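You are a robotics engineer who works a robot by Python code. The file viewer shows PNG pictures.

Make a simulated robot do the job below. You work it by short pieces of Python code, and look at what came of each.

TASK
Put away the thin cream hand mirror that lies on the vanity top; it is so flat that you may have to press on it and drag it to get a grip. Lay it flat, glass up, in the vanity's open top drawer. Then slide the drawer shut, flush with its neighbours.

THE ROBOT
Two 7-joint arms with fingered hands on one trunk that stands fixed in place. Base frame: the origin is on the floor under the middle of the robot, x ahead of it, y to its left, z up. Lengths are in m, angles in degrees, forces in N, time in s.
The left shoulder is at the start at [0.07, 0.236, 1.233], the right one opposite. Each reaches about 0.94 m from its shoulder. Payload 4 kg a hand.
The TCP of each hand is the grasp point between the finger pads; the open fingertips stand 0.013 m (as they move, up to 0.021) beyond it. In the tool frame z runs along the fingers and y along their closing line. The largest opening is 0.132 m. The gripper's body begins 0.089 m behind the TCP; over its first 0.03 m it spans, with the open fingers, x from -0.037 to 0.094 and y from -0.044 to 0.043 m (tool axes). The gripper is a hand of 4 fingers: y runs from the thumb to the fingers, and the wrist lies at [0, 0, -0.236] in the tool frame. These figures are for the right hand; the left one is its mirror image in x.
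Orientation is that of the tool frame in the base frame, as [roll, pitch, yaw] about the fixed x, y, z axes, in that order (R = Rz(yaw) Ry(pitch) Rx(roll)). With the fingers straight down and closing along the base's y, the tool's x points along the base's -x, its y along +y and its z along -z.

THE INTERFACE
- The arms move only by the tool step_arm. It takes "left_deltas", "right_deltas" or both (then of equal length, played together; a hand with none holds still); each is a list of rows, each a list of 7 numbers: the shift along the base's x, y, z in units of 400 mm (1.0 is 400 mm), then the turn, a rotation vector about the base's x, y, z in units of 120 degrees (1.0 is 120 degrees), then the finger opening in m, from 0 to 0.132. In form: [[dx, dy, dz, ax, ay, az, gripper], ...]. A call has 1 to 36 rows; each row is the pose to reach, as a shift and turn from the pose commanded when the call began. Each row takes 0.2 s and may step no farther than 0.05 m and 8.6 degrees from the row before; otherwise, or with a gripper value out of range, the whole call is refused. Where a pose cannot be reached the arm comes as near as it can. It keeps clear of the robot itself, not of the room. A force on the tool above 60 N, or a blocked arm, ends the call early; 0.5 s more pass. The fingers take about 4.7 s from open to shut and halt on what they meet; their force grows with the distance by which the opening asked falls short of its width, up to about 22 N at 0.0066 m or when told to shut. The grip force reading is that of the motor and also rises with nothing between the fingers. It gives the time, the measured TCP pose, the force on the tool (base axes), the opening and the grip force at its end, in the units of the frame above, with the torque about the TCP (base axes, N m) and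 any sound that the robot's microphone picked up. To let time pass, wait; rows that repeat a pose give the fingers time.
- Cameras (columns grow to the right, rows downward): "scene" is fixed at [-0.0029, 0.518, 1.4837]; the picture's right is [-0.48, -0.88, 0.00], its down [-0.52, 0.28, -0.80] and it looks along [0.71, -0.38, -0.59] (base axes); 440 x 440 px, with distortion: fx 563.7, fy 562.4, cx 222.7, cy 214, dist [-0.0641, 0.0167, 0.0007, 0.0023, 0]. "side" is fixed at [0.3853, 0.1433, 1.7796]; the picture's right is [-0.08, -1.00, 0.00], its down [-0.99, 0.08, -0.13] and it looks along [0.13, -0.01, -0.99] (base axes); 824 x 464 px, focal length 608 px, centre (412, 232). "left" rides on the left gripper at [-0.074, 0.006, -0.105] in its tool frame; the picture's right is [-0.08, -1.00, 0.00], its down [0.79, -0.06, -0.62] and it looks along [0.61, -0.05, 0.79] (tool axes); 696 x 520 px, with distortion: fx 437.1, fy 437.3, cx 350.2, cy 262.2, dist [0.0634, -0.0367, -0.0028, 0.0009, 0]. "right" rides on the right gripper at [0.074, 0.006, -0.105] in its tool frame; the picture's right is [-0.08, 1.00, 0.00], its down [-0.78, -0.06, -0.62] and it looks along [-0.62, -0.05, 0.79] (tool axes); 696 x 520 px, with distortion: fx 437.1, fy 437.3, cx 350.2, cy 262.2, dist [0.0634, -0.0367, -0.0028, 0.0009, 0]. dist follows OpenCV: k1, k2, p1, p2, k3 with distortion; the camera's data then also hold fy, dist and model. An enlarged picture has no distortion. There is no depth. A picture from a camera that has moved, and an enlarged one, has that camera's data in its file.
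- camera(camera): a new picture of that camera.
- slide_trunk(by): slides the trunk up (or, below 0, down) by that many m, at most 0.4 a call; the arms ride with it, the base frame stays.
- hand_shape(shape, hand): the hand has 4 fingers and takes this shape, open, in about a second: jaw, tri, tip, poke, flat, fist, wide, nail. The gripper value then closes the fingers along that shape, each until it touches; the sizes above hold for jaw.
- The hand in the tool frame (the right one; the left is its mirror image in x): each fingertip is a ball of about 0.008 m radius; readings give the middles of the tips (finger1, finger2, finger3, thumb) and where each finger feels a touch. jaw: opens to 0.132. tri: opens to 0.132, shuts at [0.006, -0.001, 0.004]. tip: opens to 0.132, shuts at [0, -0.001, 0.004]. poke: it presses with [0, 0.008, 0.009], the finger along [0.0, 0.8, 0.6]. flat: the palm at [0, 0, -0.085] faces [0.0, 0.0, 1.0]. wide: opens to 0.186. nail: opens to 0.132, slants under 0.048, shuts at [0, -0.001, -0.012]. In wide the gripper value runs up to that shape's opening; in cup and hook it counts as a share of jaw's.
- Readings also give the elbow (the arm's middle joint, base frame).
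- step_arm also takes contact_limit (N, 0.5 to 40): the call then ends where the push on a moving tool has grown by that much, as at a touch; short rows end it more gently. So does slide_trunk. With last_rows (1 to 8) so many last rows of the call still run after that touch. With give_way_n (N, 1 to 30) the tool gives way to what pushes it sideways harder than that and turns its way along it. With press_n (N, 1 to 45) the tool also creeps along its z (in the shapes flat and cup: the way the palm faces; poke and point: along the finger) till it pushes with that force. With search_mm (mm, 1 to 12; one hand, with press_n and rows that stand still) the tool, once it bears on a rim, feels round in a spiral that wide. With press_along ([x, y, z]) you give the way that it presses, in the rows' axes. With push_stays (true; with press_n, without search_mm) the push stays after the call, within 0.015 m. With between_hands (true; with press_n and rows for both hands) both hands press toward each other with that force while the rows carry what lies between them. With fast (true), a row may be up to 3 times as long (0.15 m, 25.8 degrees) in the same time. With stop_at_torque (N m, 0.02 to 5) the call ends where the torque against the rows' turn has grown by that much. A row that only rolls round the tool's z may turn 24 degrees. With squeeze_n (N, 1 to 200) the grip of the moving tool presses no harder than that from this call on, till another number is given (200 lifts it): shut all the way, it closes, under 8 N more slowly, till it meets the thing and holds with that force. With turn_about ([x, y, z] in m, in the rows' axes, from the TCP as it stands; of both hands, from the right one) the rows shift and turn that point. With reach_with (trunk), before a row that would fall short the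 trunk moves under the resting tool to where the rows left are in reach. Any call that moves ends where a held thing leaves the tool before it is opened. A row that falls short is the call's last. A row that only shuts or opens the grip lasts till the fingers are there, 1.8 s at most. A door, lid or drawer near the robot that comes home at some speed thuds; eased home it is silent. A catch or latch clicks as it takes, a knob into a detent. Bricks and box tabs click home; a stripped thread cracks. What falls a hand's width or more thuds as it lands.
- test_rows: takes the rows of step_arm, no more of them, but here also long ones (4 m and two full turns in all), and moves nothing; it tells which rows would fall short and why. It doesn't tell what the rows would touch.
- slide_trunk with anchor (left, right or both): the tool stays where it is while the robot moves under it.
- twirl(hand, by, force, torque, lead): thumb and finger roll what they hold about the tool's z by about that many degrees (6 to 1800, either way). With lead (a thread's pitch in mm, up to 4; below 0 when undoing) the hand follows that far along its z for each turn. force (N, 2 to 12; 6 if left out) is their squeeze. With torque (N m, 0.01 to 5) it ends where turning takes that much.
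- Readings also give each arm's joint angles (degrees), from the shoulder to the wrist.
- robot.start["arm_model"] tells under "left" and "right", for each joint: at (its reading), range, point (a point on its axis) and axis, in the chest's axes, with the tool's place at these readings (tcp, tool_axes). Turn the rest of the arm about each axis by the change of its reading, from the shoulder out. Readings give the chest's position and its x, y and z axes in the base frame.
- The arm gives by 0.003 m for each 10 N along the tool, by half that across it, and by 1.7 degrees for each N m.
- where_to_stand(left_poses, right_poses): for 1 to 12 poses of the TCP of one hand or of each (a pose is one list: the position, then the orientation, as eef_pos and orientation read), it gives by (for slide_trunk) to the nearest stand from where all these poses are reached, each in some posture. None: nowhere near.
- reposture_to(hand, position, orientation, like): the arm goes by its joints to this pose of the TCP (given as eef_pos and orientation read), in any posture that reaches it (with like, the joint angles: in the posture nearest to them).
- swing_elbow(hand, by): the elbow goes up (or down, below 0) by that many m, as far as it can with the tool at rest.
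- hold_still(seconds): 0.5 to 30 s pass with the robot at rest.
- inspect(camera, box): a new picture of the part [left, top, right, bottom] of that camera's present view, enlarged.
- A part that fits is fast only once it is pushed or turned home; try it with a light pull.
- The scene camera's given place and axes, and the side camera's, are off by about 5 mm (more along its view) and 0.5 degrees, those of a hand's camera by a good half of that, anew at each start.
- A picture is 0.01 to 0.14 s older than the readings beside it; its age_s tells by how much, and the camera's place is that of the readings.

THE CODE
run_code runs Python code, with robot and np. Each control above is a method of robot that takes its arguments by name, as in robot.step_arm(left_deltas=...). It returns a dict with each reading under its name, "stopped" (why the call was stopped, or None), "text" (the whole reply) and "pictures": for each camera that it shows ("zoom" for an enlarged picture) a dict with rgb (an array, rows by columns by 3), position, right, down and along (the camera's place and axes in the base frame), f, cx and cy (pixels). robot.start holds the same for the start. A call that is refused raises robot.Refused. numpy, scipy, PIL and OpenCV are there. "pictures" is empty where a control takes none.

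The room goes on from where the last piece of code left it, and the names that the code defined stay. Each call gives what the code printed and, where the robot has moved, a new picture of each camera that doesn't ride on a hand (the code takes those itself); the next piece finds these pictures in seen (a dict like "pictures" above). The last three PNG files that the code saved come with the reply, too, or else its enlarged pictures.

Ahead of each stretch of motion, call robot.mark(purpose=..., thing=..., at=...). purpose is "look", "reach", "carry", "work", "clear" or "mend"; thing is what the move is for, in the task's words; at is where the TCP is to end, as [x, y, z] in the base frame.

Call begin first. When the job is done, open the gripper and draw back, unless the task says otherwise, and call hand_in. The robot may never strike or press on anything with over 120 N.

Request:
begin()

```text
The code runs in /workdir/runs/start0.
time: 0.0
left_eef_pos: [0.5297, 0.4108, 1.1116]
left_orientation: [-179.9, -0.2, 180.0]
left_force: [0.3, -0.1, 0.2]
left_torque: [0.03, -0.02, 0.0]
left_gripper_width: 0.1319
left_gripper_force: 0.1
left_shape: jaw
left_fingertips: [[-0.0232, 0.0738, 0.0047], [-0.0005, 0.0739, 0.0054], [0.0227, 0.0736, 0.0056], [0.0004, -0.0762, 0.0048]]
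left_joint angles: [-28.4, 142.7, 20.5, 93.3, -65.8, 43.1, -143.8]
left_elbow: [0.2319, 0.438, 1.4659]
right_eef_pos: [0.5357, -0.0904, 1.0733]
right_orientation: [-180.0, -0.1, 179.9]
right_force: [0.4, 0.3, 0.1]
right_torque: [-0.01, -0.05, -0.02]
right_gripper_width: 0.1318
right_gripper_force: 0.2
right_shape: jaw
right_fingertips: [[0.0229, 0.074, 0.0048], [-0.0001, 0.0738, 0.0051], [-0.0234, 0.0736, 0.0044], [0.0005, -0.0753, 0.0042]]
right_joint angles: [119.8, 20.1, -106.0, 92.8, -83.7, 27.5, 70.4]
right_elbow: [0.3658, -0.3245, 1.3935]
trunk travel left (down, up): [-0.712, 0.228]
chest position: [0.0024, -0.0002, 1.2327]
chest axes: [[1.0, -0.0002, -0.0018], [0.0002, 1.0, -0.0005], [0.0018, 0.0005, 1.0]]
at 0 s; pictures: scene, side
```

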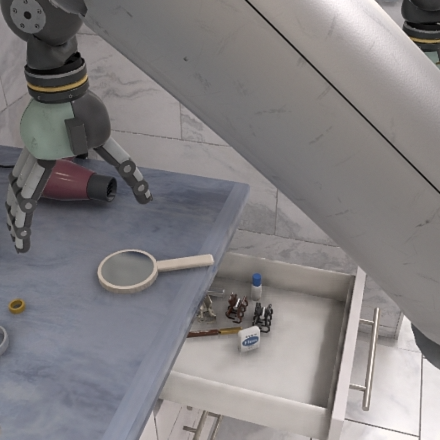

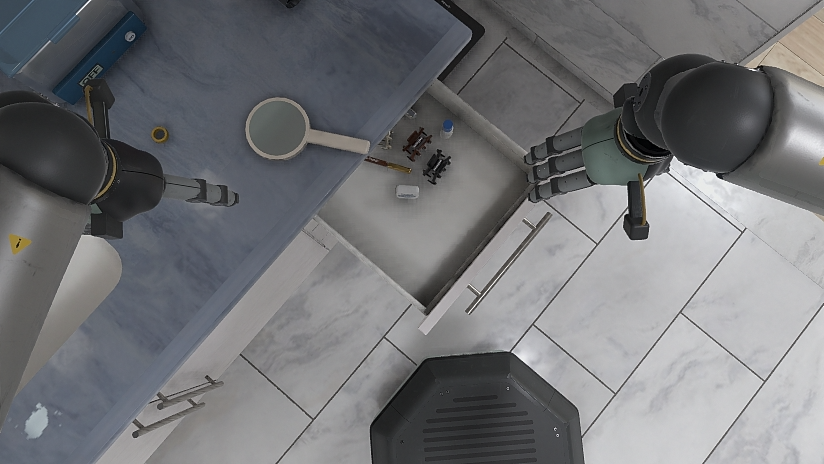

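```python
import numpy as np, cv2
from PIL import Image
print(robot.start.keys())
for k,v in robot.start['pictures'].items():
    print(k,{a:(b if a!='rgb' else b.shape) for a,b in v.items()})
z=robot.inspect(camera='side',box=[220,60,420,210])
print({a:(b if a!='rgb' else b.shape) for a,b in z['pictures']['zoom'].items()})
Image.fromarray(z['pictures']['zoom']['rgb']).save('a.png')
z2=robot.inspect(camera='side',box=[290,60,590,360])
Image.fromarray(z2['pictures']['zoom']['rgb']).save('b.png')
z3=robot.inspect(camera='scene',box=[80,200,240,360])
Image.fromarray(z3['pictures']['zoom']['rgb']).save('c.png')
print(robot.start['arm_model'])
```

```text
dict_keys(['stopped', 'text', 'time', 'left_eef_pos', 'left_orientation', 'left_force', 'left_torque', 'left_gripper_width', 'left_gripper_force', 'left_shape', 'left_fingertips', 'left_joint angles', 'left_elbow', 'right_eef_pos', 'right_orientation', 'right_force', 'right_torque', 'right_gripper_width', 'right_gripper_force', 'right_shape', 'right_fingertips', 'right_joint angles', 'right_elbow', 'trunk travel left (down, up)', 'chest position', 'chest axes', 'pictures', 'arm_model'])
scene {'position': array([-0.0029,  0.518 ,  1.4837]), 'right': array([-0.478 , -0.8784,  0.    ]), 'down': array([-0.5225,  0.2843, -0.8038]), 'along': array([ 0.7061, -0.3842, -0.5949]), 'f': 563.7, 'cx': 222.7, 'cy': 214.0, 'fy': 562.4, 'dist': array([-0.0641,  0.0167,  0.0007,  0.0023,  0.    ]), 'model': 'radial', 'age_s': 0.07, 'rgb': (440, 440, 3)}
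right {'position': array([ 0.4612, -0.0845,  1.1791]), 'right': array([7.820e-02, 9.969e-01, 9.000e-04]), 'down': array([ 0.786 , -0.0623,  0.6151]), 'along': array([ 0.6133, -0.0474, -0.7885]), 'f': 437.1, 'cx': 350.2, 'cy': 262.2, 'fy': 437.3, 'dist': array([ 0.0634, -0.0367, -0.0028,  0.0009,  0.    ]), 'model': 'radial', 'age_s': 0.033, 'rgb': (520, 696, 3)}
left {'position': array([0.605 , 0.4162, 1.2173]), 'right': array([ 7.900e-02, -9.969e-01,  3.000e-04]), 'down': array([-0.7836, -0.0619,  0.6182]), 'along': array([-0.6163, -0.049 , -0.786 ]), 'f': 437.1, 'cx': 350.2, 'cy': 262.2, 'fy': 437.3, 'dist': array([ 0.0634, -0.0367, -0.0028,  0.0009,  0.    ]), 'model': 'radial', 'age_s': 0.044, 'rgb': (520, 696, 3)}
side {'position': array([0.3853, 0.1433, 1.7796]), 'right': array([-0.0829, -0.9966,  0.    ]), 'down': array([-0.9879,  0.0822, -0.1315]), 'along': array([ 0.1311, -0.0109, -0.9913]), 'f': 607.9, 'cx': 412.0, 'cy': 232.0, 'age_s': 0.081, 'rgb': (464, 824, 3)}
{'position': array([0.3853, 0.1433, 1.7796]), 'right': array([-0.0829, -0.9966,  0.    ]), 'down': array([-0.9879,  0.0822, -0.1315]), 'along': array([ 0.1311, -0.0109, -0.9913]), 'f': 1880.4, 'cx': 696.6, 'cy': 532.1, 'age_s': 0.081, 'rgb': (464, 824, 3)}
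{'left': {'at': [-28.43, 142.74, 20.55, 93.25, -65.83, 43.14, -143.77], 'range': [[-66.0, 170.0], [-23.0, 147.0], [-147.0, 147.0], [2.0, 144.0], [-84.0, 84.0], [-115.0, 115.0], [-172.0, 172.0]], 'point': [[0.0678, 0.1617, -0.0008], [0.0678, 0.2349, -0.0007], [0.1071, 0.298, 0.0723], [0.228, 0.4363, 0.2347], [0.4943, 0.3671, 0.173], [0.5261, 0.4104, 0.1159], [0.5262, 0.4104, 0.0609]], 'axis': [[0.0, -1.0, -0.0005], [0.8802, 0.0002, -0.4745], [-0.3777, -0.605, -0.7009], [0.0399, 0.7456, -0.6652], [-0.4295, -0.5882, -0.6852], [-0.8067, 0.5909, -0.0016], [-0.0024, -0.0006, 1.0]], 'slides': [False, False, False, False, False, False, False], 'tcp': [0.5267, 0.4105, -0.1205], 'tool_axes': [[-1.0, -0.0001, -0.0024], [-0.0001, 1.0, 0.0006], [0.0024, 0.0006, -1.0]]}, 'right': {'at': [119.79, 20.08, -105.96, 92.84, -83.67, 27.5, 70.4], 'range': [[-66.0, 170.0], [-23.0, 147.0], [-147.0, 147.0], [2.0, 144.0], [-84.0, 84.0], [-115.0, 115.0], [-172.0, 172.0]], 'point': [[0.0678, -0.1629, -0.0009], [0.0678, -0.2361, -0.001], [0.1526, -0.2719, 0.0478], [0.3639, -0.3271, 0.1593], [0.4973, -0.079, 0.1467], [0.5315, -0.0912, 0.0772], [0.5317, -0.0911, 0.0222]], 'axis': [[0.0, -1.0, -0.0005], [0.4983, 0.0004, -0.867], [0.8143, -0.3435, 0.4679], [-0.3972, 0.2579, 0.8807], [0.8343, -0.2984, 0.4636], [0.3362, 0.9418, 0.0012], [0.0025, 0.0004, -1.0]], 'slides': [False, False, False, False, False, False, False], 'tcp': [0.5321, -0.0911, -0.1591], 'tool_axes': [[-1.0, 0.0008, -0.0025], [0.0008, 1.0, 0.0004], [0.0025, 0.0004, -1.0]]}}
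at 0 s; pictures: a.png, b.png, c.png
```

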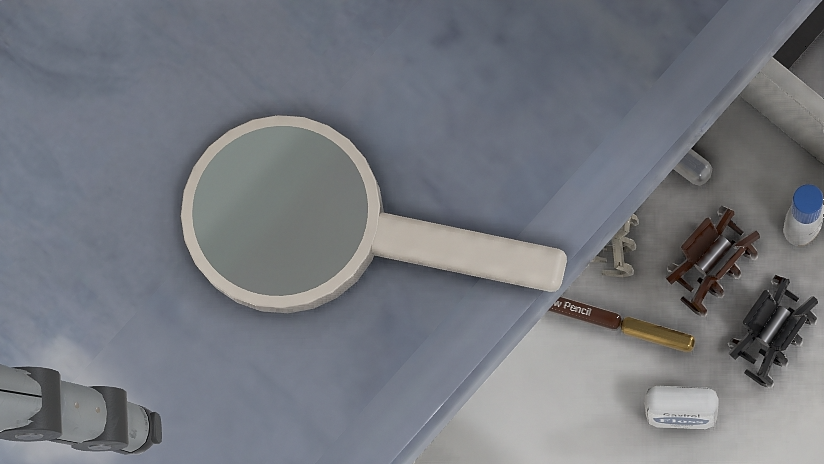

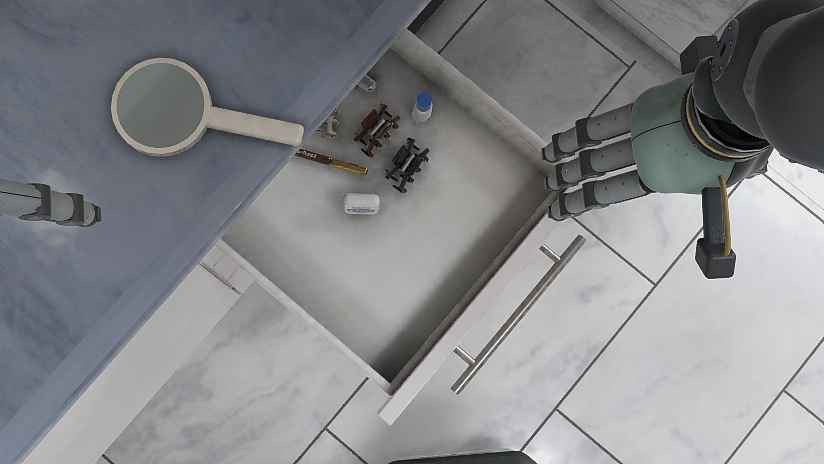

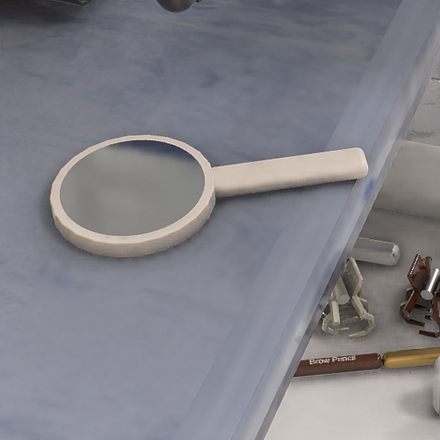

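```python
P0=robot.start['pictures']
Image.fromarray(P0['left']['rgb']).save('a.png')
Image.fromarray(P0['right']['rgb']).save('b.png')
z4=robot.inspect(camera='scene',box=[140,220,400,440])
Image.fromarray(z4['pictures']['zoom']['rgb']).resize((880,880),Image.LANCZOS).save('c.png')
for q in (z,z2,z3,z4):
    p=q['pictures']['zoom'];print(p['f'],p['cx'],p['cy'],p['rgb'].shape,p.keys())
```

```text
1880.4 696.6 532.1 (464, 824, 3) dict_keys(['position', 'right', 'down', 'along', 'f', 'cx', 'cy', 'age_s', 'rgb'])
940.2 368.7 266.0 (464, 824, 3) dict_keys(['position', 'right', 'down', 'along', 'f', 'cx', 'cy', 'age_s', 'rgb'])
1533.1 392.4 38.4 (440, 440, 3) dict_keys(['position', 'right', 'down', 'along', 'f', 'cx', 'cy', 'age_s', 'rgb'])
941.7 140.0 49.2 (440, 440, 3) dict_keys(['position', 'right', 'down', 'along', 'f', 'cx', 'cy', 'age_s', 'rgb'])
at 0 s; pictures: a.png, b.png, c.png
```

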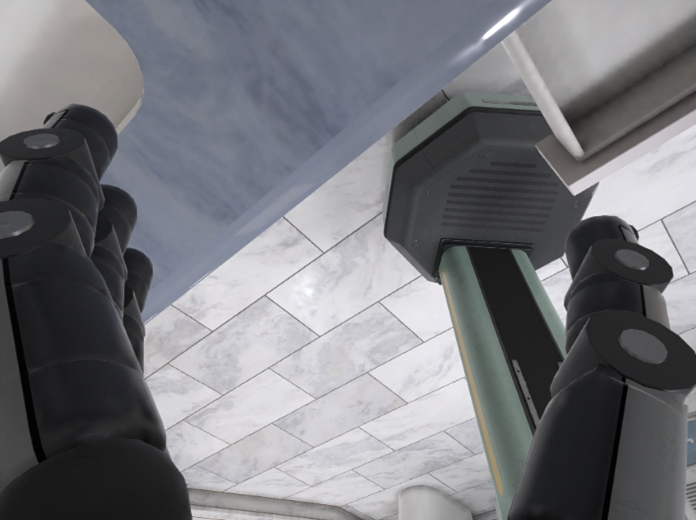

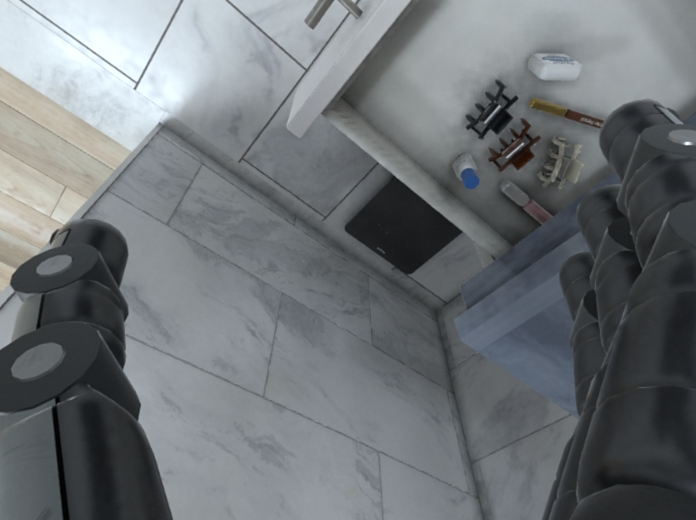

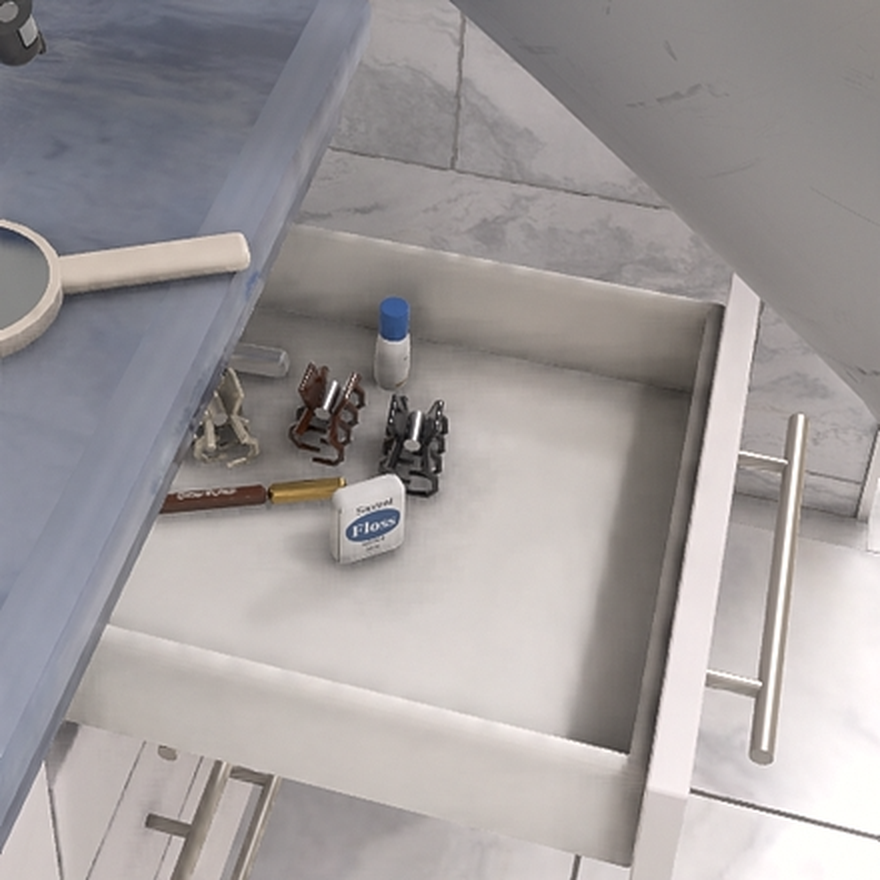

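```python
def ray(p,u,v):
    fy=p.get('fy',p['f'])
    if 'dist' in p:
        K=np.array([[p['f'],0,p['cx']],[0,fy,p['cy']],[0,0,1]])
        x,y=cv2.undistortPoints(np.array([[[u,v]]],float),K,np.array(p['dist']))[0,0]
    else: x,y=(u-p['cx'])/p['f'],(v-p['cy'])/fy
    d=p['right']*x+p['down']*y+p['along']
    return np.array(p['position']),d/np.linalg.norm(d)
def onz(p,u,v,zz):
    o,d=ray(p,u,v);return o+d*(zz-o[2])/d[2]
def tri(*obs):
    A=np.zeros((3,3));b=np.zeros(3);rs=[]
    for p,u,v in obs:
        o,d=ray(p,u,v);M=np.eye(3)-np.outer(d,d);A+=M;b+=M@o;rs.append((o,M))
    X=np.linalg.solve(A,b)
    return X.round(4),[round(float(np.linalg.norm(M@(X-o))),4) for o,M in rs]
def proj(p,X):
    X=np.atleast_2d(X)-p['position'];c=np.stack([X@p['right'],X@p['down'],X@p['along']],1)
    K=np.array([[p['f'],0,p['cx']],[0,p.get('fy',p['f']),p['cy']],[0,0,1]])
    return cv2.projectPoints(c,np.zeros(3),np.zeros(3),K,np.array(p.get('dist',np.zeros(5))))[0][:,0]
A=z['pictures']['zoom'];B=z2['pictures']['zoom'];C=z3['pictures']['zoom'];D=z4['pictures']['zoom']
R0=P0['right'];L0=P0['left']
print('mirror centre',tri((A,280,210),(C,132.5,188)))
print('handle end',tri((A,563,270),(C,363,160)))
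print('bottle cap',tri((A,808,198),(D,197,152),(R0,471,181)))
print('floss top',tri((A,682,397),(D,185,242)))
print('pencil end',tri((A,694,343),(R0,530,103)))
print('drawer front corner near (outer top)',tri((B,390,424),(D,344,397.5),(L0,568,187)))
print('drawer front corner near (inner top)',tri((B,378,414),(D,322.5,391),(L0,535,144)))
print('handle end near',tri((B,455,391),(D,381,378)))
print('handle end far',tri((B,582,238),(D,399,208),(R0,310,22)))
print('top corner',tri((P0['side'],472,32),(P0['scene'],249,184),(R0,455,322)))
print('inner side wall/front junction top',tri((B,390,384),(D,314,377),(L0,583,156)))
zs1=robot.inspect(camera='side',box=[240,85,380,165]);Image.fromarray(zs1['pictures']['zoom']['rgb']).save('a.png')
zs2=robot.inspect(camera='scene',box=[90,235,164,309]);Image.fromarray(zs2['pictures']['zoom']['rgb']).resize((880,880),Image.LANCZOS).save('b.png')
zs3=robot.inspect(camera='scene',box=[150,225,224,299]);Image.fromarray(zs3['pictures']['zoom']['rgb']).resize((880,880),Image.LANCZOS).save('c.png')
```

```text
mirror centre (array([0.6869, 0.3269, 0.8557]), [0.0037, 0.0037])
handle end (array([0.6462, 0.188 , 0.8508]), [0.002, 0.002])
bottle cap (array([0.7258, 0.0451, 0.6862]), [0.0027, 0.0042, 0.003])
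floss top (array([0.6102, 0.1305, 0.6791]), [0.0035, 0.0035])
pencil end (array([0.6583, 0.1218, 0.6292]), [0.0018, 0.0018])
drawer front corner near (outer top) (array([0.3495, 0.1186, 0.7158]), [0.005, 0.0041, 0.004])
drawer front corner near (inner top) (array([0.3735, 0.1333, 0.6725]), [0.0159, 0.0257, 0.0265])
handle end near (array([0.3753, 0.0407, 0.6615]), [0.0018, 0.0018])
handle end far (array([ 0.5454, -0.131 ,  0.6614]), [0.003, 0.0016, 0.0017])
top corner (array([0.8283, 0.0054, 0.8358]), [0.0036, 0.0034, 0.0047])
inner side wall/front junction top (array([0.3898, 0.1157, 0.7026]), [0.0031, 0.0036, 0.0052])
at 0 s; pictures: a.png, b.png, c.png
```

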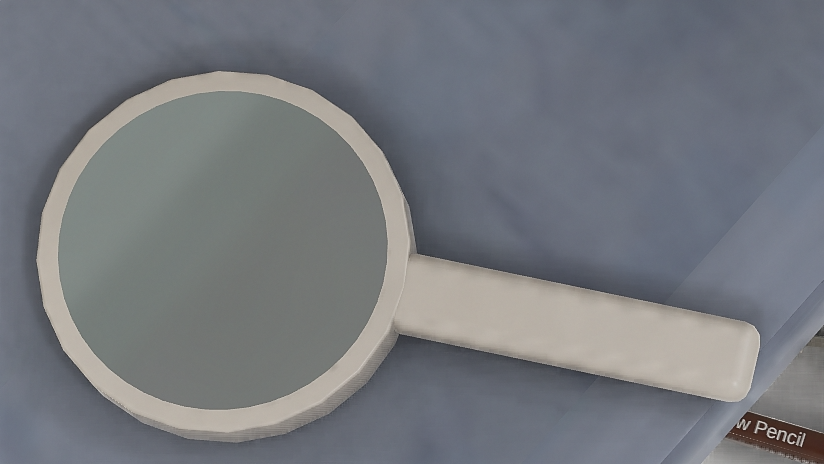

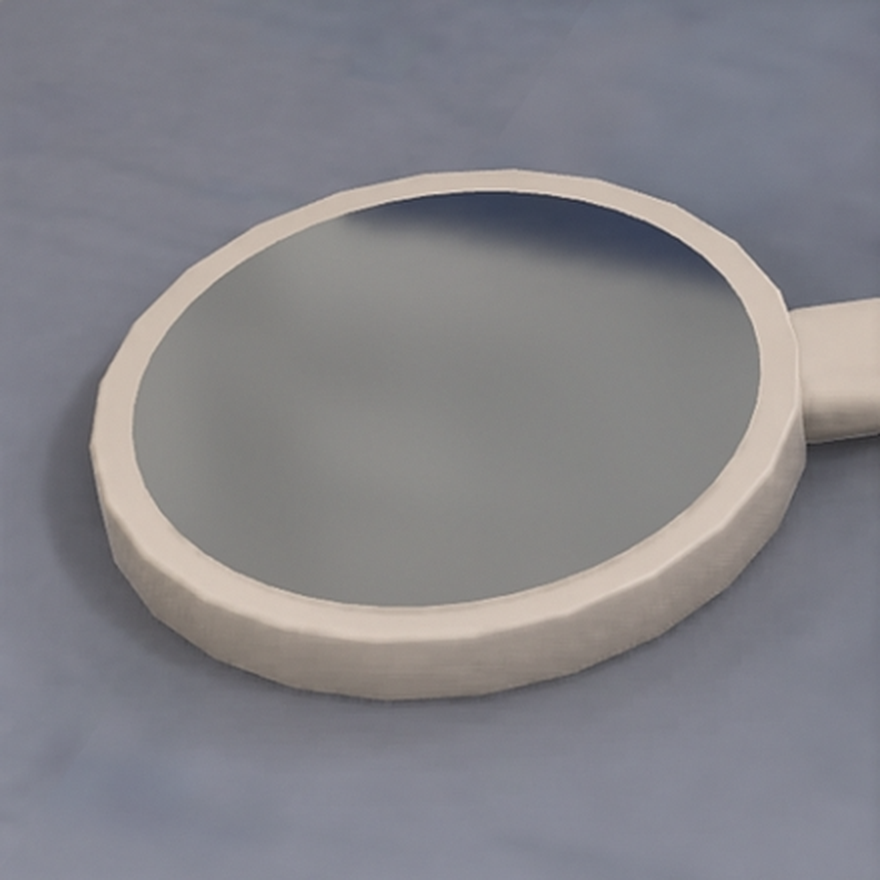

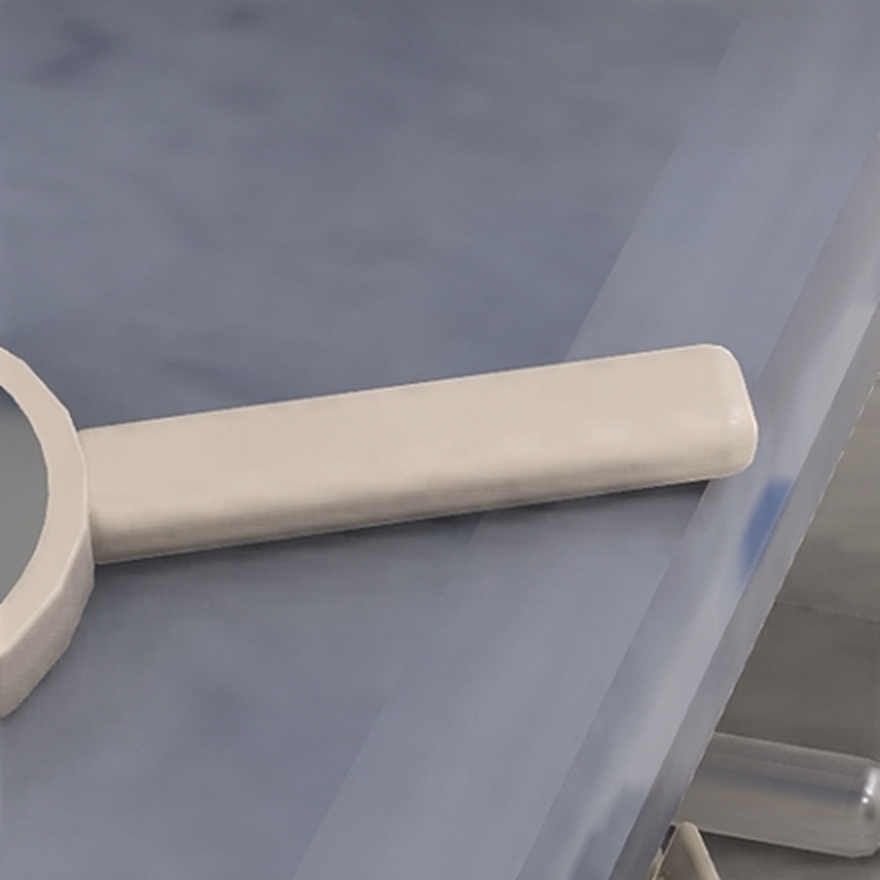

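```python
E=zs1['pictures']['zoom'];F=zs2['pictures']['zoom'];G=zs3['pictures']['zoom']
zt=0.855
pts=[(37,260),(222,71),(410,250),(225,429),(88,130),(357,122),(352,380),(95,380)]
W=np.array([onz(E,u,v,zt) for u,v in pts])
def circ(W):
    a=np.c_[2*W[:,:2],np.ones(len(W))];s=np.linalg.lstsq(a,(W[:,:2]**2).sum(1),rcond=None)[0];return s[:2],np.sqrt(s[2]+s[0]**2+s[1]**2)
print(circ(W))
for n,(u,v) in dict(h1=(416,254),h2=(398,333),h3=(755,322),h4=(738,403)).items(): print(n,onz(E,u,v,0.851))
# thickness from scene
T=onz(F,400/2,640/2,zt);print(T)
for t in (0.008,0.01,0.012,0.014): print(t,proj(F,T-[0,0,t])*2)
q=robot.inspect(camera='scene',box=[0,90,170,260]);H=q['pictures']['zoom'];Image.fromarray(H['rgb']).resize((880,880),Image.LANCZOS).save('a.png')
q=robot.inspect(camera='side',box=[120,150,260,230]);I=q['pictures']['zoom'];Image.fromarray(I['rgb']).save('b.png')
q=robot.inspect(camera='side',box=[500,120,660,210]);J=q['pictures']['zoom'];Image.fromarray(J['rgb']).save('c.png')
```

```text
(array([0.6893743 , 0.32971332]), np.float64(0.05027542034738542))
h1 [0.68491705 0.27865428 0.851     ]
h2 [0.66326394 0.28486492 0.851     ]
h3 [0.65830398 0.18822447 0.851     ]
h4 [0.63621207 0.19446354 0.851     ]
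[0.6420187 0.3471302 0.855    ]
0.008 [[406.02646461 682.5992701 ]]
0.01 [[407.56539918 693.19940001]]
0.012 [[409.10027464 703.77157082]]
0.014 [[410.63110701 714.31589301]]
at 0 s; pictures: a.png, b.png, c.png
```

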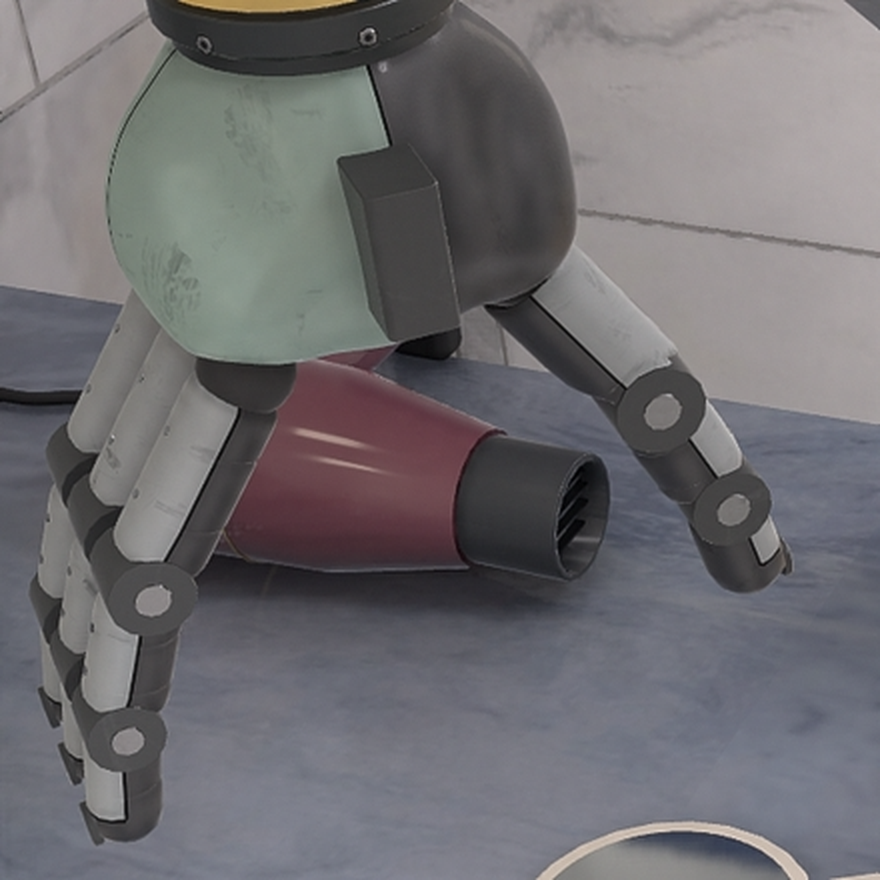

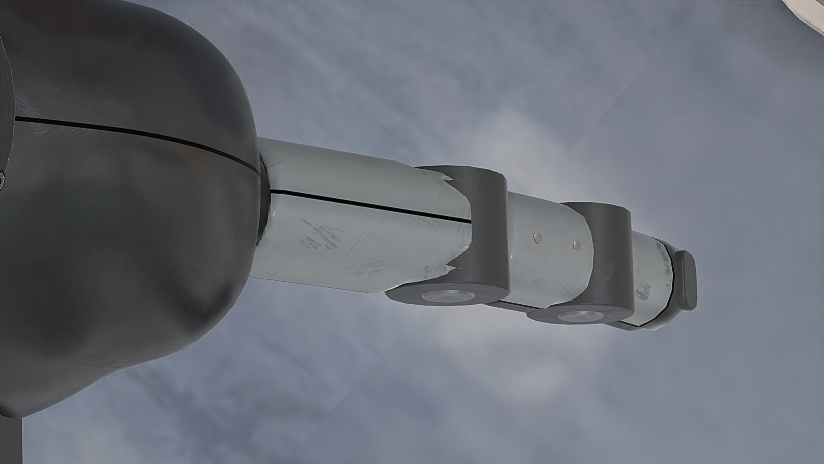

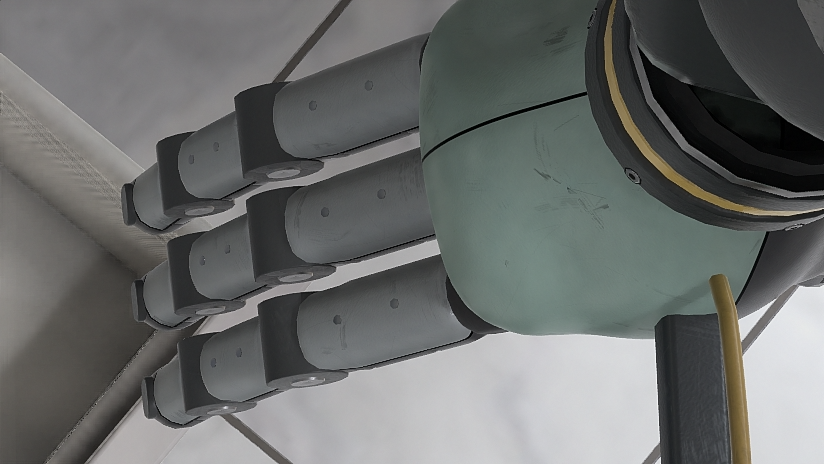

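```python
from scipy.spatial.transform import Rotation as Rot, Slerp
def Rof(o): return Rot.from_euler('xyz',o,degrees=True)
def Rdown(ydeg):
    a=np.radians(ydeg);y=np.array([np.cos(a),np.sin(a),0]);zz=np.array([0,0,-1.]);return Rot.from_matrix(np.c_[np.cross(y,zz),y,zz])
def row(p0,R0_,p,R,g): return list((np.array(p)-p0)/0.4)+list(np.degrees((R*R0_.inv()).as_rotvec())/120)+[float(g)]
def ease(n):
    t=np.arange(1,n+1)/n;return 0.5-0.5*np.cos(np.pi*t)
def line(p0,R0_,p1,R1,g,n):
    p0=np.array(p0);p1=np.array(p1);sl=Slerp([0,1],Rot.concatenate([R0_,R1]))
    return [row(p0,R0_,p0+(p1-p0)*s,sl(min(s,1)),g) for s in ease(n)]
def show(r,h='left'):
    print('stopped',r['stopped'],'t',r['time'])
    for k in r:
        if k.startswith(h+'_') or 'sound' in k: print(' ',k,r[k])
# drawer geometry from side cam
S=P0['side']
for n,(u,v,zz) in dict(front_out_near=(390,424,.716),front_out_far=(556,221,.716),front_in_near=(378,414,.716),wall_front_near=(390,384,.70),wall_back_near=(221,237,.70),wall_far_back=(404,30,.70),wall_far_front=(545,147,.70),
   edge1=(20,464,.835),edge2=(430,0,.835),floss=(362,207,.63),clip=(406,170,.63),clipfront=(402,192,.63),clipfront2=(428,155,.63),bar1=(455,391,.661),bar2=(582,238,.661)).items():
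    X=onz(B,u,v,zz);d=X[:2]-[0.39,0.116];print(n,X.round(4),'u %.3f v %.3f'%(d@[.7071,.7071],d@[.7071,-.7071]))
st=robot.start
p0=np.array(st['left_eef_pos']);Rl0=Rof(st['left_orientation'])
Rg=Rdown(163.3)
rows=line(p0,Rl0,[0.687,0.328,0.93],Rg,0.116,14)
print(robot.test_rows(left_deltas=rows)['text'])
print(robot.test_rows(left_deltas=[row(p0,Rl0,[0.687,0.328,0.93],Rg,.116),row(p0,Rl0,[0.687,0.328,0.86],Rg,.116),row(p0,Rl0,[0.687,0.328,0.91],Rg,.1),row(p0,Rl0,[0.515,0.125,0.89],Rdown(220),.1),row(p0,Rl0,[0.515,0.125,0.64],Rdown(220),.1)])['text'])
```

```text
front_out_near [0.3467 0.1227 0.716 ] u -0.026 v -0.035
front_out_far [ 0.5601 -0.0871  0.716 ] u -0.023 v 0.264
front_in_near [0.3588 0.1351 0.716 ] u -0.009 v -0.036
wall_front_near [0.3909 0.1185 0.7   ] u 0.002 v -0.001
wall_back_near [0.5762 0.2998 0.7   ] u 0.262 v 0.002
wall_far_back [0.8089 0.0656 0.7   ] u 0.261 v 0.332
wall_far_front [ 0.6518 -0.0873  0.7   ] u 0.041 v 0.329
edge1 [0.3425 0.4919 0.835 ] u 0.232 v -0.299
edge2 [0.7865 0.0452 0.835 ] u 0.230 v 0.330
floss [0.6118 0.1328 0.63  ] u 0.169 v 0.145
clip [0.6541 0.0741 0.63  ] u 0.157 v 0.216
clipfront [0.6266 0.0816 0.63  ] u 0.143 v 0.192
clipfront2 [0.671 0.045 0.63 ] u 0.148 v 0.249
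bar1 [0.3766 0.0419 0.661 ] u -0.062 v 0.043
bar2 [ 0.5458 -0.128   0.661 ] u -0.062 v 0.283
left hand would fall short: row 10, 11, 12, 13, 14 (row 10: joint 1, 2 at its end (1 is at the shoulder); short by 0.025 m and 7.0 degrees; another posture of the arm reaches the last pose; with reach_with the robot looks for a place from which the rows are in reach)
left fingertips at the last pose, as now bent (base frame): [[0.623, 0.372, 0.925], [0.616, 0.35, 0.925], [0.609, 0.328, 0.925], [0.76, 0.306, 0.926]]
left hand would fall short: row 1, 2, 3, 4, 5 (row 1: joint 1, 2 at its end (1 is at the shoulder); short by 0.072 m and 20.0 degrees; another posture of the arm reaches the last pose; with reach_with the robot looks for a place from which the rows are in reach)
left fingertips at the last pose, as now bent (base frame): [[0.443, 0.095, 0.635], [0.458, 0.078, 0.635], [0.473, 0.06, 0.635], [0.573, 0.174, 0.636]]
at 0 s; pictures: scene, side
```

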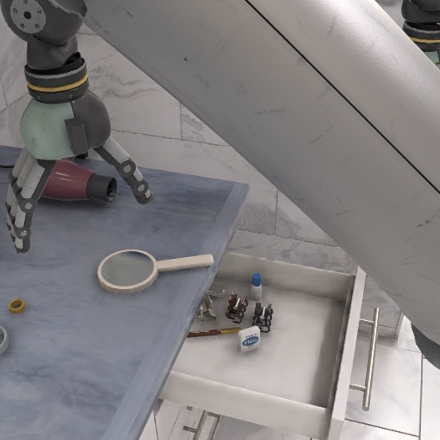

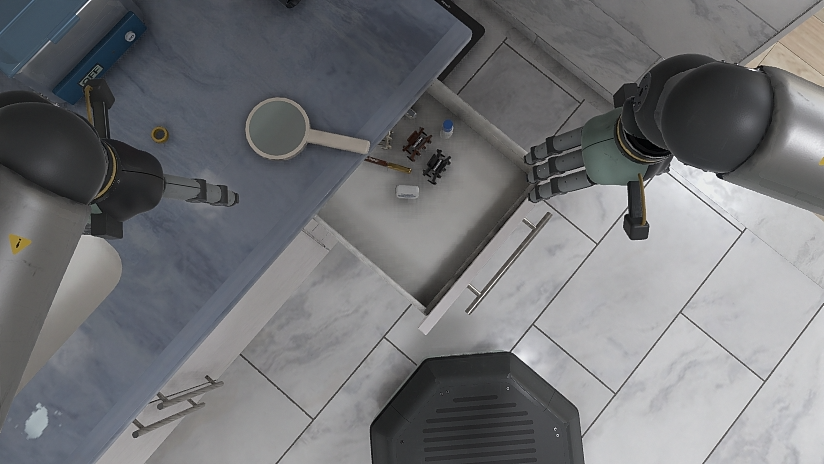

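```python
from scipy.optimize import least_squares
AM=robot.start['arm_model'];CH=np.array(st['chest position']);CA=np.array(st['chest axes']).T
def fk(h,q,dz=0):
    m=AM[h];Rm=np.eye(3);t=np.zeros(3);pts=[]
    for i in range(7):
        p=np.array(m['point'][i]);a=np.array(m['axis'][i]);a=a/np.linalg.norm(a)
        pts.append(Rm@p+t)
        Ri=Rot.from_rotvec(a*np.radians(q[i]-m['at'][i])).as_matrix()
        t=Rm@(p-Ri@p)+t;Rm=Rm@Ri
    tcp=Rm@np.array(m['tcp'])+t;Rt=Rm@np.array(m['tool_axes']).T
    c=CH+[0,0,dz]
    return CA@tcp+c,Rot.from_matrix(CA@Rt),np.array(pts)@CA.T+c
def ik(h,p,R,q0,dz=0,w=1e-5):
    rg=np.array(AM[h]['range'])
    def f(q):
        a,b,_=fk(h,q,dz);return np.r_[a-p,0.3*(b*R.inv()).as_rotvec(),w*(q-q0)]
    s=least_squares(f,np.clip(q0,rg[:,0]+3.1,rg[:,1]-3.1),bounds=(rg[:,0]+3,rg[:,1]-3));return s.x,np.linalg.norm(s.fun[:6])
def eul(R): return list(R.as_euler('xyz',degrees=True))
poses=[([0.687,0.328,0.93],Rg),([0.687,0.328,0.86],Rg),([0.515,0.125,0.89],Rdown(220)),([0.515,0.125,0.64],Rdown(220))]
print(robot.where_to_stand(left_poses=[list(p)+eul(R) for p,R in poses])['text'])
rng=np.random.default_rng(0);rg=np.array(AM['left']['range'])
for p,R in (poses[0],poses[3]):
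    print(p)
    for i in range(14):
        q,e=ik('left',np.array(p),R,rng.uniform(rg[:,0],rg[:,1]))
        if e<1e-3: print(q.round(0),fk('left',q)[2][3].round(2))
for dz in (0,-0.1,-0.2,-0.3,-0.4):
    q=np.array(st['left_joint angles']);print('dz',dz)
    for p,R in poses:
        q,e=ik('left',np.array(p),R,q,dz);print('  ',q.round(0),round(e,3),fk('left',q,dz)[2][3].round(2))
```

```text
by: -0.1
[0.687, 0.328, 0.93]
[  99.   22. -116.   40.  -81.   22.  -89.] [0.4  0.34 1.27]
[  99.   22. -116.   40.  -81.   22.  -89.] [0.4  0.34 1.27]
[ 98.  -5. 114.  40.  81.  22.  38.] [0.42 0.23 1.27]
[ 109.   20. -144.   54.  -59.   41.  -70.] [0.39 0.34 1.31]
[  99.   22. -116.   40.  -81.   22.  -89.] [0.4  0.34 1.27]
[0.515, 0.125, 0.64]
[  11.   -3.  -12.   80.   -9.  -92. -119.] [0.17 0.21 0.9 ]
[  85.    8. -144.   78.  -35.    6.   25.] [0.41 0.27 1.18]
[ 25.   5. -16.  65. -81. -79. -46.] [0.25 0.26 0.93]
[ 18. -10. -18.  68.  72. -87. 169.] [0.2  0.16 0.92]
[ 41.  18. -55.  66. -79. -46. -22.] [0.31 0.32 0.99]
[ 60.  22. -93.  70. -67. -21.  -5.] [0.36 0.33 1.06]
dz 0
   [-63. 144.  42.  78. -55.  25. -64.] 0.057 [0.34 0.42 1.34]
   [-63. 144.  32.  83. -41.  22. -58.] 0.078 [0.34 0.43 1.34]
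   [-63. 144.  51. 115. -54.   9.  26.] 0.063 [0.34 0.42 1.35]
   [-63. 144.  21. 118. -21.  -3.  17.] 0.21 [0.34 0.43 1.34]
dz -0.1
   [-63. 144.  58.  69. -76.  24. -75.] 0.047 [0.34 0.42 1.25]
   [-63. 144.  46.  75. -62.  26. -67.] 0.051 [0.34 0.42 1.25]
   [-63. 144.  68. 112. -71.  17.  25.] 0.039 [0.34 0.42 1.26]
   [-63. 144.  31. 117. -31.   0.  21.] 0.139 [0.34 0.43 1.24]
dz -0.2
   [-55. 144.  58.  69. -81.  28. -77.] 0.064 [0.32 0.42 1.19]
   [-63. 144.  62.  67. -81.  23. -78.] 0.048 [0.34 0.42 1.15]
   [-57. 144.  76. 108. -81.  26.  23.] 0.04 [0.33 0.41 1.19]
   [-63. 144.  44. 116. -45.   6.  24.] 0.083 [0.34 0.42 1.14]
dz -0.3
   [-43. 144.  53.  71. -81.  34. -77.] 0.096 [0.29 0.42 1.13]
   [-51. 144.  56.  70. -81.  30. -77.] 0.073 [0.31 0.42 1.1 ]
   [-43. 144.  72. 106. -81.  37.  20.] 0.059 [0.28 0.41 1.14]
   [-63. 144.  60. 113. -62.  13.  26.] 0.048 [0.34 0.42 1.05]
dz -0.4
   [-34. 144.  50.  71. -81.  38. -77.] 0.135 [0.25 0.42 1.06]
   [-41. 144.  52.  71. -81.  36. -77.] 0.107 [0.28 0.42 1.04]
   [-32. 144.  69. 102. -81.  46.  17.] 0.089 [0.24 0.42 1.08]
   [-63. 144.  76. 109. -80.  20.  23.] 0.035 [0.34 0.41 0.96]
at 0 s; pictures: scene, side
```

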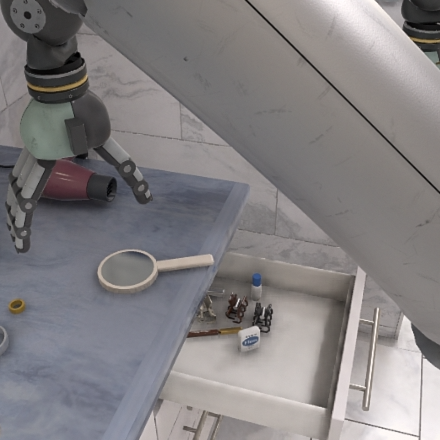

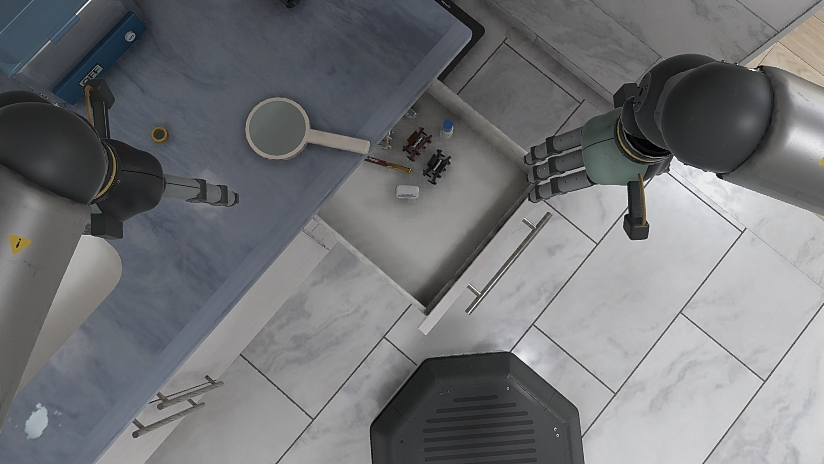

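```python
q0=np.array(st['left_joint angles'])
for zz in (0.96,1.0):
    q1,e=ik('left',np.array([0.687,0.328,zz]),Rg,np.array([105,25,-130,54,-68,38,-75.]));print(q1.round(0),e)
    for s in np.linspace(0,1,11):
        p,R,pts=fk('left',q0+(q1-q0)*s);print(round(s,1),p.round(2),R.as_matrix()[:,2].round(2),'elbow',pts[3].round(2),'wrist',pts[5].round(2))
q=robot.inspect(camera='side',box=[0,0,320,180]);Image.fromarray(q['pictures']['zoom']['rgb']).save('a.png')
for u,v in [(140,25),(60,95),(122,265),(160,134),(290,5)]: print(onz(S,u,v,0.87).round(3),onz(S,u,v,0.95).round(3))
```

```text
[ 108.   21. -136.   50.  -70.   38.  -78.] 7.426265115218246e-07
0.0 [0.53 0.41 1.11] [ 0.  0. -1.] elbow [0.23 0.44 1.47] wrist [0.53 0.41 1.35]
0.1 [0.49 0.53 1.12] [ 0.12 -0.09 -0.99] elbow [0.16 0.5  1.44] wrist [0.46 0.55 1.35]
0.2 [0.44 0.61 1.08] [ 0.21 -0.21 -0.96] elbow [0.1  0.54 1.39] wrist [0.39 0.66 1.3 ]
0.3 [0.41 0.62 1.  ] [ 0.25 -0.36 -0.9 ] elbow [0.08 0.57 1.32] wrist [0.35 0.71 1.21]
0.4 [0.41 0.59 0.91] [ 0.25 -0.51 -0.83] elbow [0.09 0.58 1.25] wrist [0.35 0.71 1.1 ]
0.5 [0.43 0.51 0.84] [ 0.19 -0.63 -0.75] elbow [0.13 0.57 1.18] wrist [0.39 0.66 1.02]
0.6 [0.47 0.43 0.8 ] [ 0.07 -0.69 -0.72] elbow [0.2  0.55 1.15] wrist [0.46 0.59 0.97]
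0.7 [0.51 0.36 0.79] [-0.06 -0.66 -0.75] elbow [0.27 0.51 1.15] wrist [0.53 0.51 0.97]
0.8 [0.56 0.31 0.81] [-0.15 -0.53 -0.83] elbow [0.33 0.46 1.18] wrist [0.6  0.44 1.01]
0.9 [0.62 0.31 0.86] [-0.14 -0.3  -0.94] elbow [0.38 0.4  1.24] wrist [0.65 0.38 1.08]
1.0 [0.69 0.33 0.96] [ 0. -0. -1.] elbow [0.39 0.34 1.31] wrist [0.69 0.33 1.2 ]
[ 112.   20. -138.   48.  -73.   41.  -81.] 1.3640983793920184e-06
0.0 [0.53 0.41 1.11] [ 0.  0. -1.] elbow [0.23 0.44 1.47] wrist [0.53 0.41 1.35]
0.1 [0.49 0.53 1.12] [ 0.12 -0.1  -0.99] elbow [0.16 0.5  1.44] wrist [0.46 0.56 1.36]
0.2 [0.44 0.61 1.08] [ 0.21 -0.23 -0.95] elbow [0.1  0.54 1.39] wrist [0.39 0.66 1.3 ]
0.3 [0.41 0.62 1.  ] [ 0.26 -0.38 -0.89] elbow [0.08 0.57 1.32] wrist [0.35 0.71 1.21]
0.4 [0.41 0.58 0.91] [ 0.25 -0.54 -0.81] elbow [0.09 0.58 1.24] wrist [0.35 0.71 1.1 ]
0.5 [0.44 0.5  0.85] [ 0.18 -0.66 -0.73] elbow [0.14 0.57 1.18] wrist [0.39 0.66 1.02]
0.6 [0.48 0.42 0.81] [ 0.06 -0.72 -0.69] elbow [0.2  0.55 1.15] wrist [0.46 0.59 0.98]
0.7 [0.52 0.35 0.81] [-0.08 -0.69 -0.72] elbow [0.27 0.51 1.16] wrist [0.54 0.51 0.98]
0.8 [0.57 0.31 0.83] [-0.16 -0.55 -0.82] elbow [0.34 0.45 1.19] wrist [0.6  0.44 1.03]
0.9 [0.62 0.31 0.89] [-0.15 -0.31 -0.94] elbow [0.38 0.4  1.26] wrist [0.66 0.38 1.11]
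1.0 [0.69 0.33 1.  ] [ 0. -0. -1.] elbow [0.39 0.33 1.33] wrist [0.69 0.33 1.24]
[0.87  0.534 0.87 ] [0.828 0.5   0.95 ]
[0.765 0.661 0.87 ] [0.732 0.616 0.95 ]
[0.492 0.571 0.87 ] [0.483 0.533 0.95 ]
[0.69  0.508 0.87 ] [0.663 0.476 0.95 ]
[0.884 0.296 0.87 ] [0.84  0.283 0.95 ]
at 0 s; pictures: a.png
```

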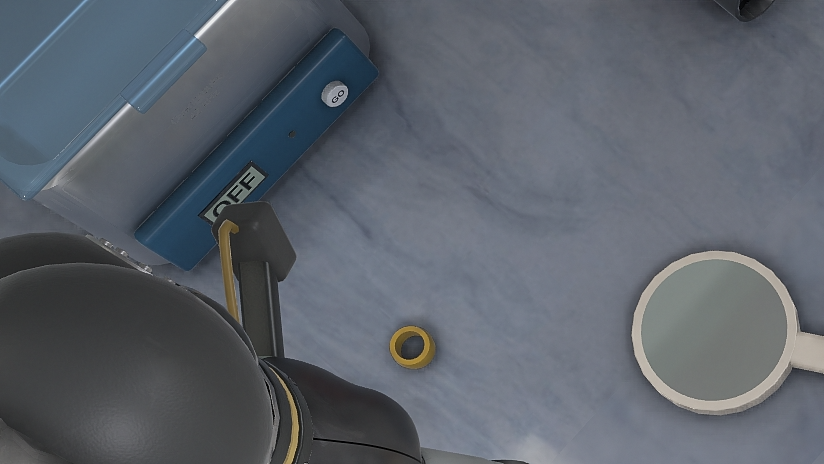

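```python
print(tri((S,122,265),(L0,144,85)))
for u,v in [(85,0),(135,55),(144,88),(135,115),(120,133)]:
    X=onz(L0,u,v,0.843);print(X.round(3),proj(S,X).round(0))
q=robot.inspect(camera='side',box=[0,210,400,464]);Image.fromarray(q['pictures']['zoom']['rgb']).save('a.png')
```

```text
(array([0.4912, 0.5639, 0.8768]), [0.0031, 0.0031])
[0.537 0.604 0.843] [[108. 239.]]
[0.503 0.577 0.843] [[126. 260.]]
[0.478 0.575 0.843] [[127. 275.]]
[0.455 0.588 0.843] [[120. 291.]]
[0.438 0.604 0.843] [[109. 303.]]
at 0 s; pictures: a.png
```

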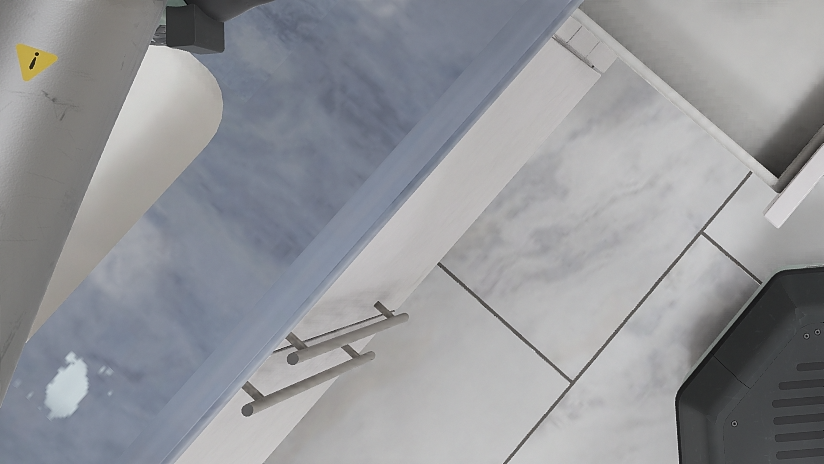

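```python
q1,e=ik('left',np.array([0.687,0.328,0.99]),Rg,np.array([108,22,-134,52,-70,40,-78.]));print(q1,e)
robot.mark(purpose='reach',thing='hand mirror',at=[0.687,0.328,0.99])
try:
    r=robot.reposture_to(hand='left',position=[0.687,0.328,0.99],orientation=[float(a) for a in eul(Rg)],like=[float(a) for a in q1])
    print(r['text'])
    L1=robot.camera(camera='left')['pictures']['left'];Image.fromarray(L1['rgb']).save('a.png')
except robot.Refused as ex: print('refused',ex)
```

```text
[ 111.12153401   19.93546993 -137.33954706   48.90913508  -72.21651117
   40.652984    -79.63588662] 5.161766034383126e-07
time: 7.9
left_eef_pos: [0.6862, 0.3285, 0.9894]
left_orientation: [180.0, 0.1, -106.8]
left_force: [0.2, 0.5, 0.4]
left_torque: [0.0, 0.01, -0.01]
left_gripper_width: 0.1319
left_gripper_force: 0.1
left_shape: jaw
left_fingertips: [[-0.0232, 0.0738, 0.0047], [-0.0005, 0.0739, 0.0054], [0.0227, 0.0736, 0.0056], [0.0004, -0.0762, 0.0048]]
left_joint angles: [111.3, 20.7, -136.1, 50.2, -72.5, 39.2, -79.3]
left_elbow: [0.387, 0.3408, 1.3342]
right_eef_pos: [0.5354, -0.0903, 1.0732]
right_orientation: [-179.9, -0.1, 179.9]
right_force: [0.8, 0.5, 0.4]
right_torque: [0.02, 0.03, -0.01]
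right_gripper_width: 0.1318
right_gripper_force: 0.0
right_shape: jaw
right_fingertips: [[0.0229, 0.074, 0.0048], [-0.0001, 0.0738, 0.0051], [-0.0234, 0.0736, 0.0044], [0.0005, -0.0753, 0.0042]]
right_joint angles: [119.8, 20.1, -105.9, 92.9, -83.7, 27.5, 70.5]
right_elbow: [0.3658, -0.3245, 1.3935]
trunk travel left (down, up): [-0.712, 0.228]
chest position: [0.0028, -0.0003, 1.2327]
chest axes: [[1.0, 0.0, -0.0021], [0.0, 1.0, -0.0004], [0.0021, 0.0004, 1.0]]
at 8 s; pictures: scene, side, a.png
```

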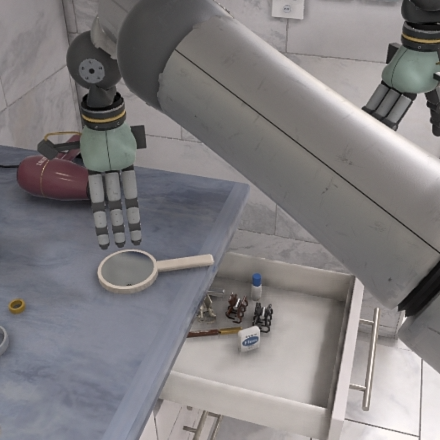

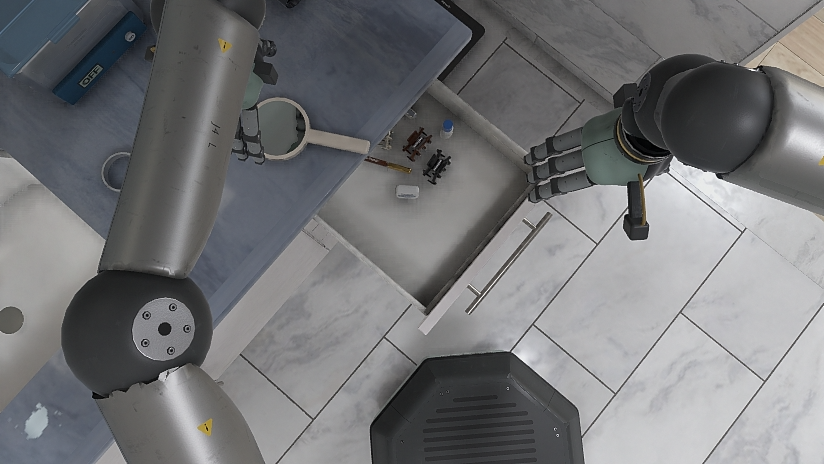

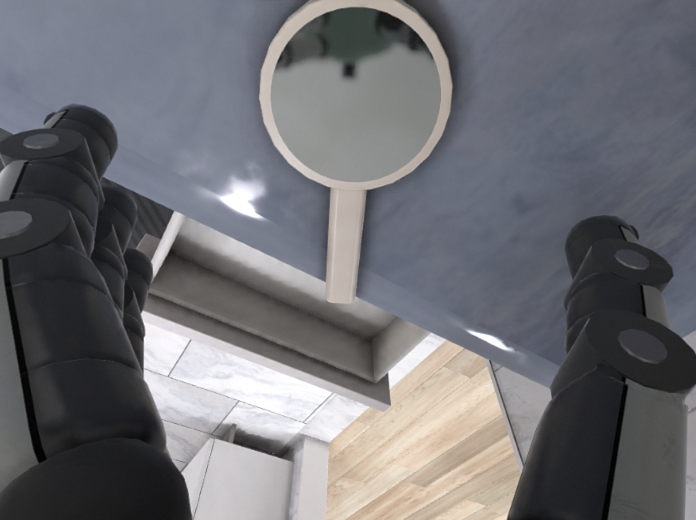

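```python
rim=[(260,97),(267,52),(288,18),(424,17),(445,53),(452,90),(444,128),(421,162),(385,185),(313,180),(280,150)]
for zt in (0.85,0.855,0.86):
    print(zt,circ(np.array([onz(L1,u,v,zt) for u,v in rim])),onz(L1,340,302,zt-0.003).round(4))
c,_=circ(np.array([onz(L1,u,v,0.855) for u,v in rim]));uv=proj(L1,np.r_[c,0.855])[0]
print(tri((A,280,210),(C,132.5,188),(L1,*uv)))
print(tri((A,563,270),(C,363,160),(L1,340,302)))
p0=np.array(r['left_eef_pos']);Rl=Rof(r['left_orientation'])
print(robot.test_rows(left_deltas=[row(p0,Rl,[0.687,0.328,0.86],Rg,.116),row(p0,Rl,[0.687,0.328,0.91],Rg,.1),row(p0,Rl,[0.515,0.125,0.89],Rdown(220),.1),row(p0,Rl,[0.515,0.125,0.64],Rdown(220),.1)])['text'])
```

```text
0.85 (array([0.68784509, 0.31987465]), np.float64(0.05237650135554881)) [0.6448 0.1737 0.847 ]
0.855 (array([0.68813817, 0.32150849]), np.float64(0.05130715669741423)) [0.6459 0.1783 0.852 ]
0.86 (array([0.68843125, 0.32314233]), np.float64(0.05023781203927329)) [0.6471 0.1828 0.857 ]
(array([0.6872, 0.3253, 0.8568]), [0.0046, 0.0034, 0.0033])
(array([0.6455, 0.1868, 0.8552]), [0.0027, 0.0039, 0.0045])
every row is in reach
left fingertips at the last pose, as now bent (base frame): [[0.444, 0.094, 0.636], [0.459, 0.077, 0.636], [0.474, 0.059, 0.636], [0.574, 0.173, 0.637]]
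at 8 s; pictures: scene, side
```

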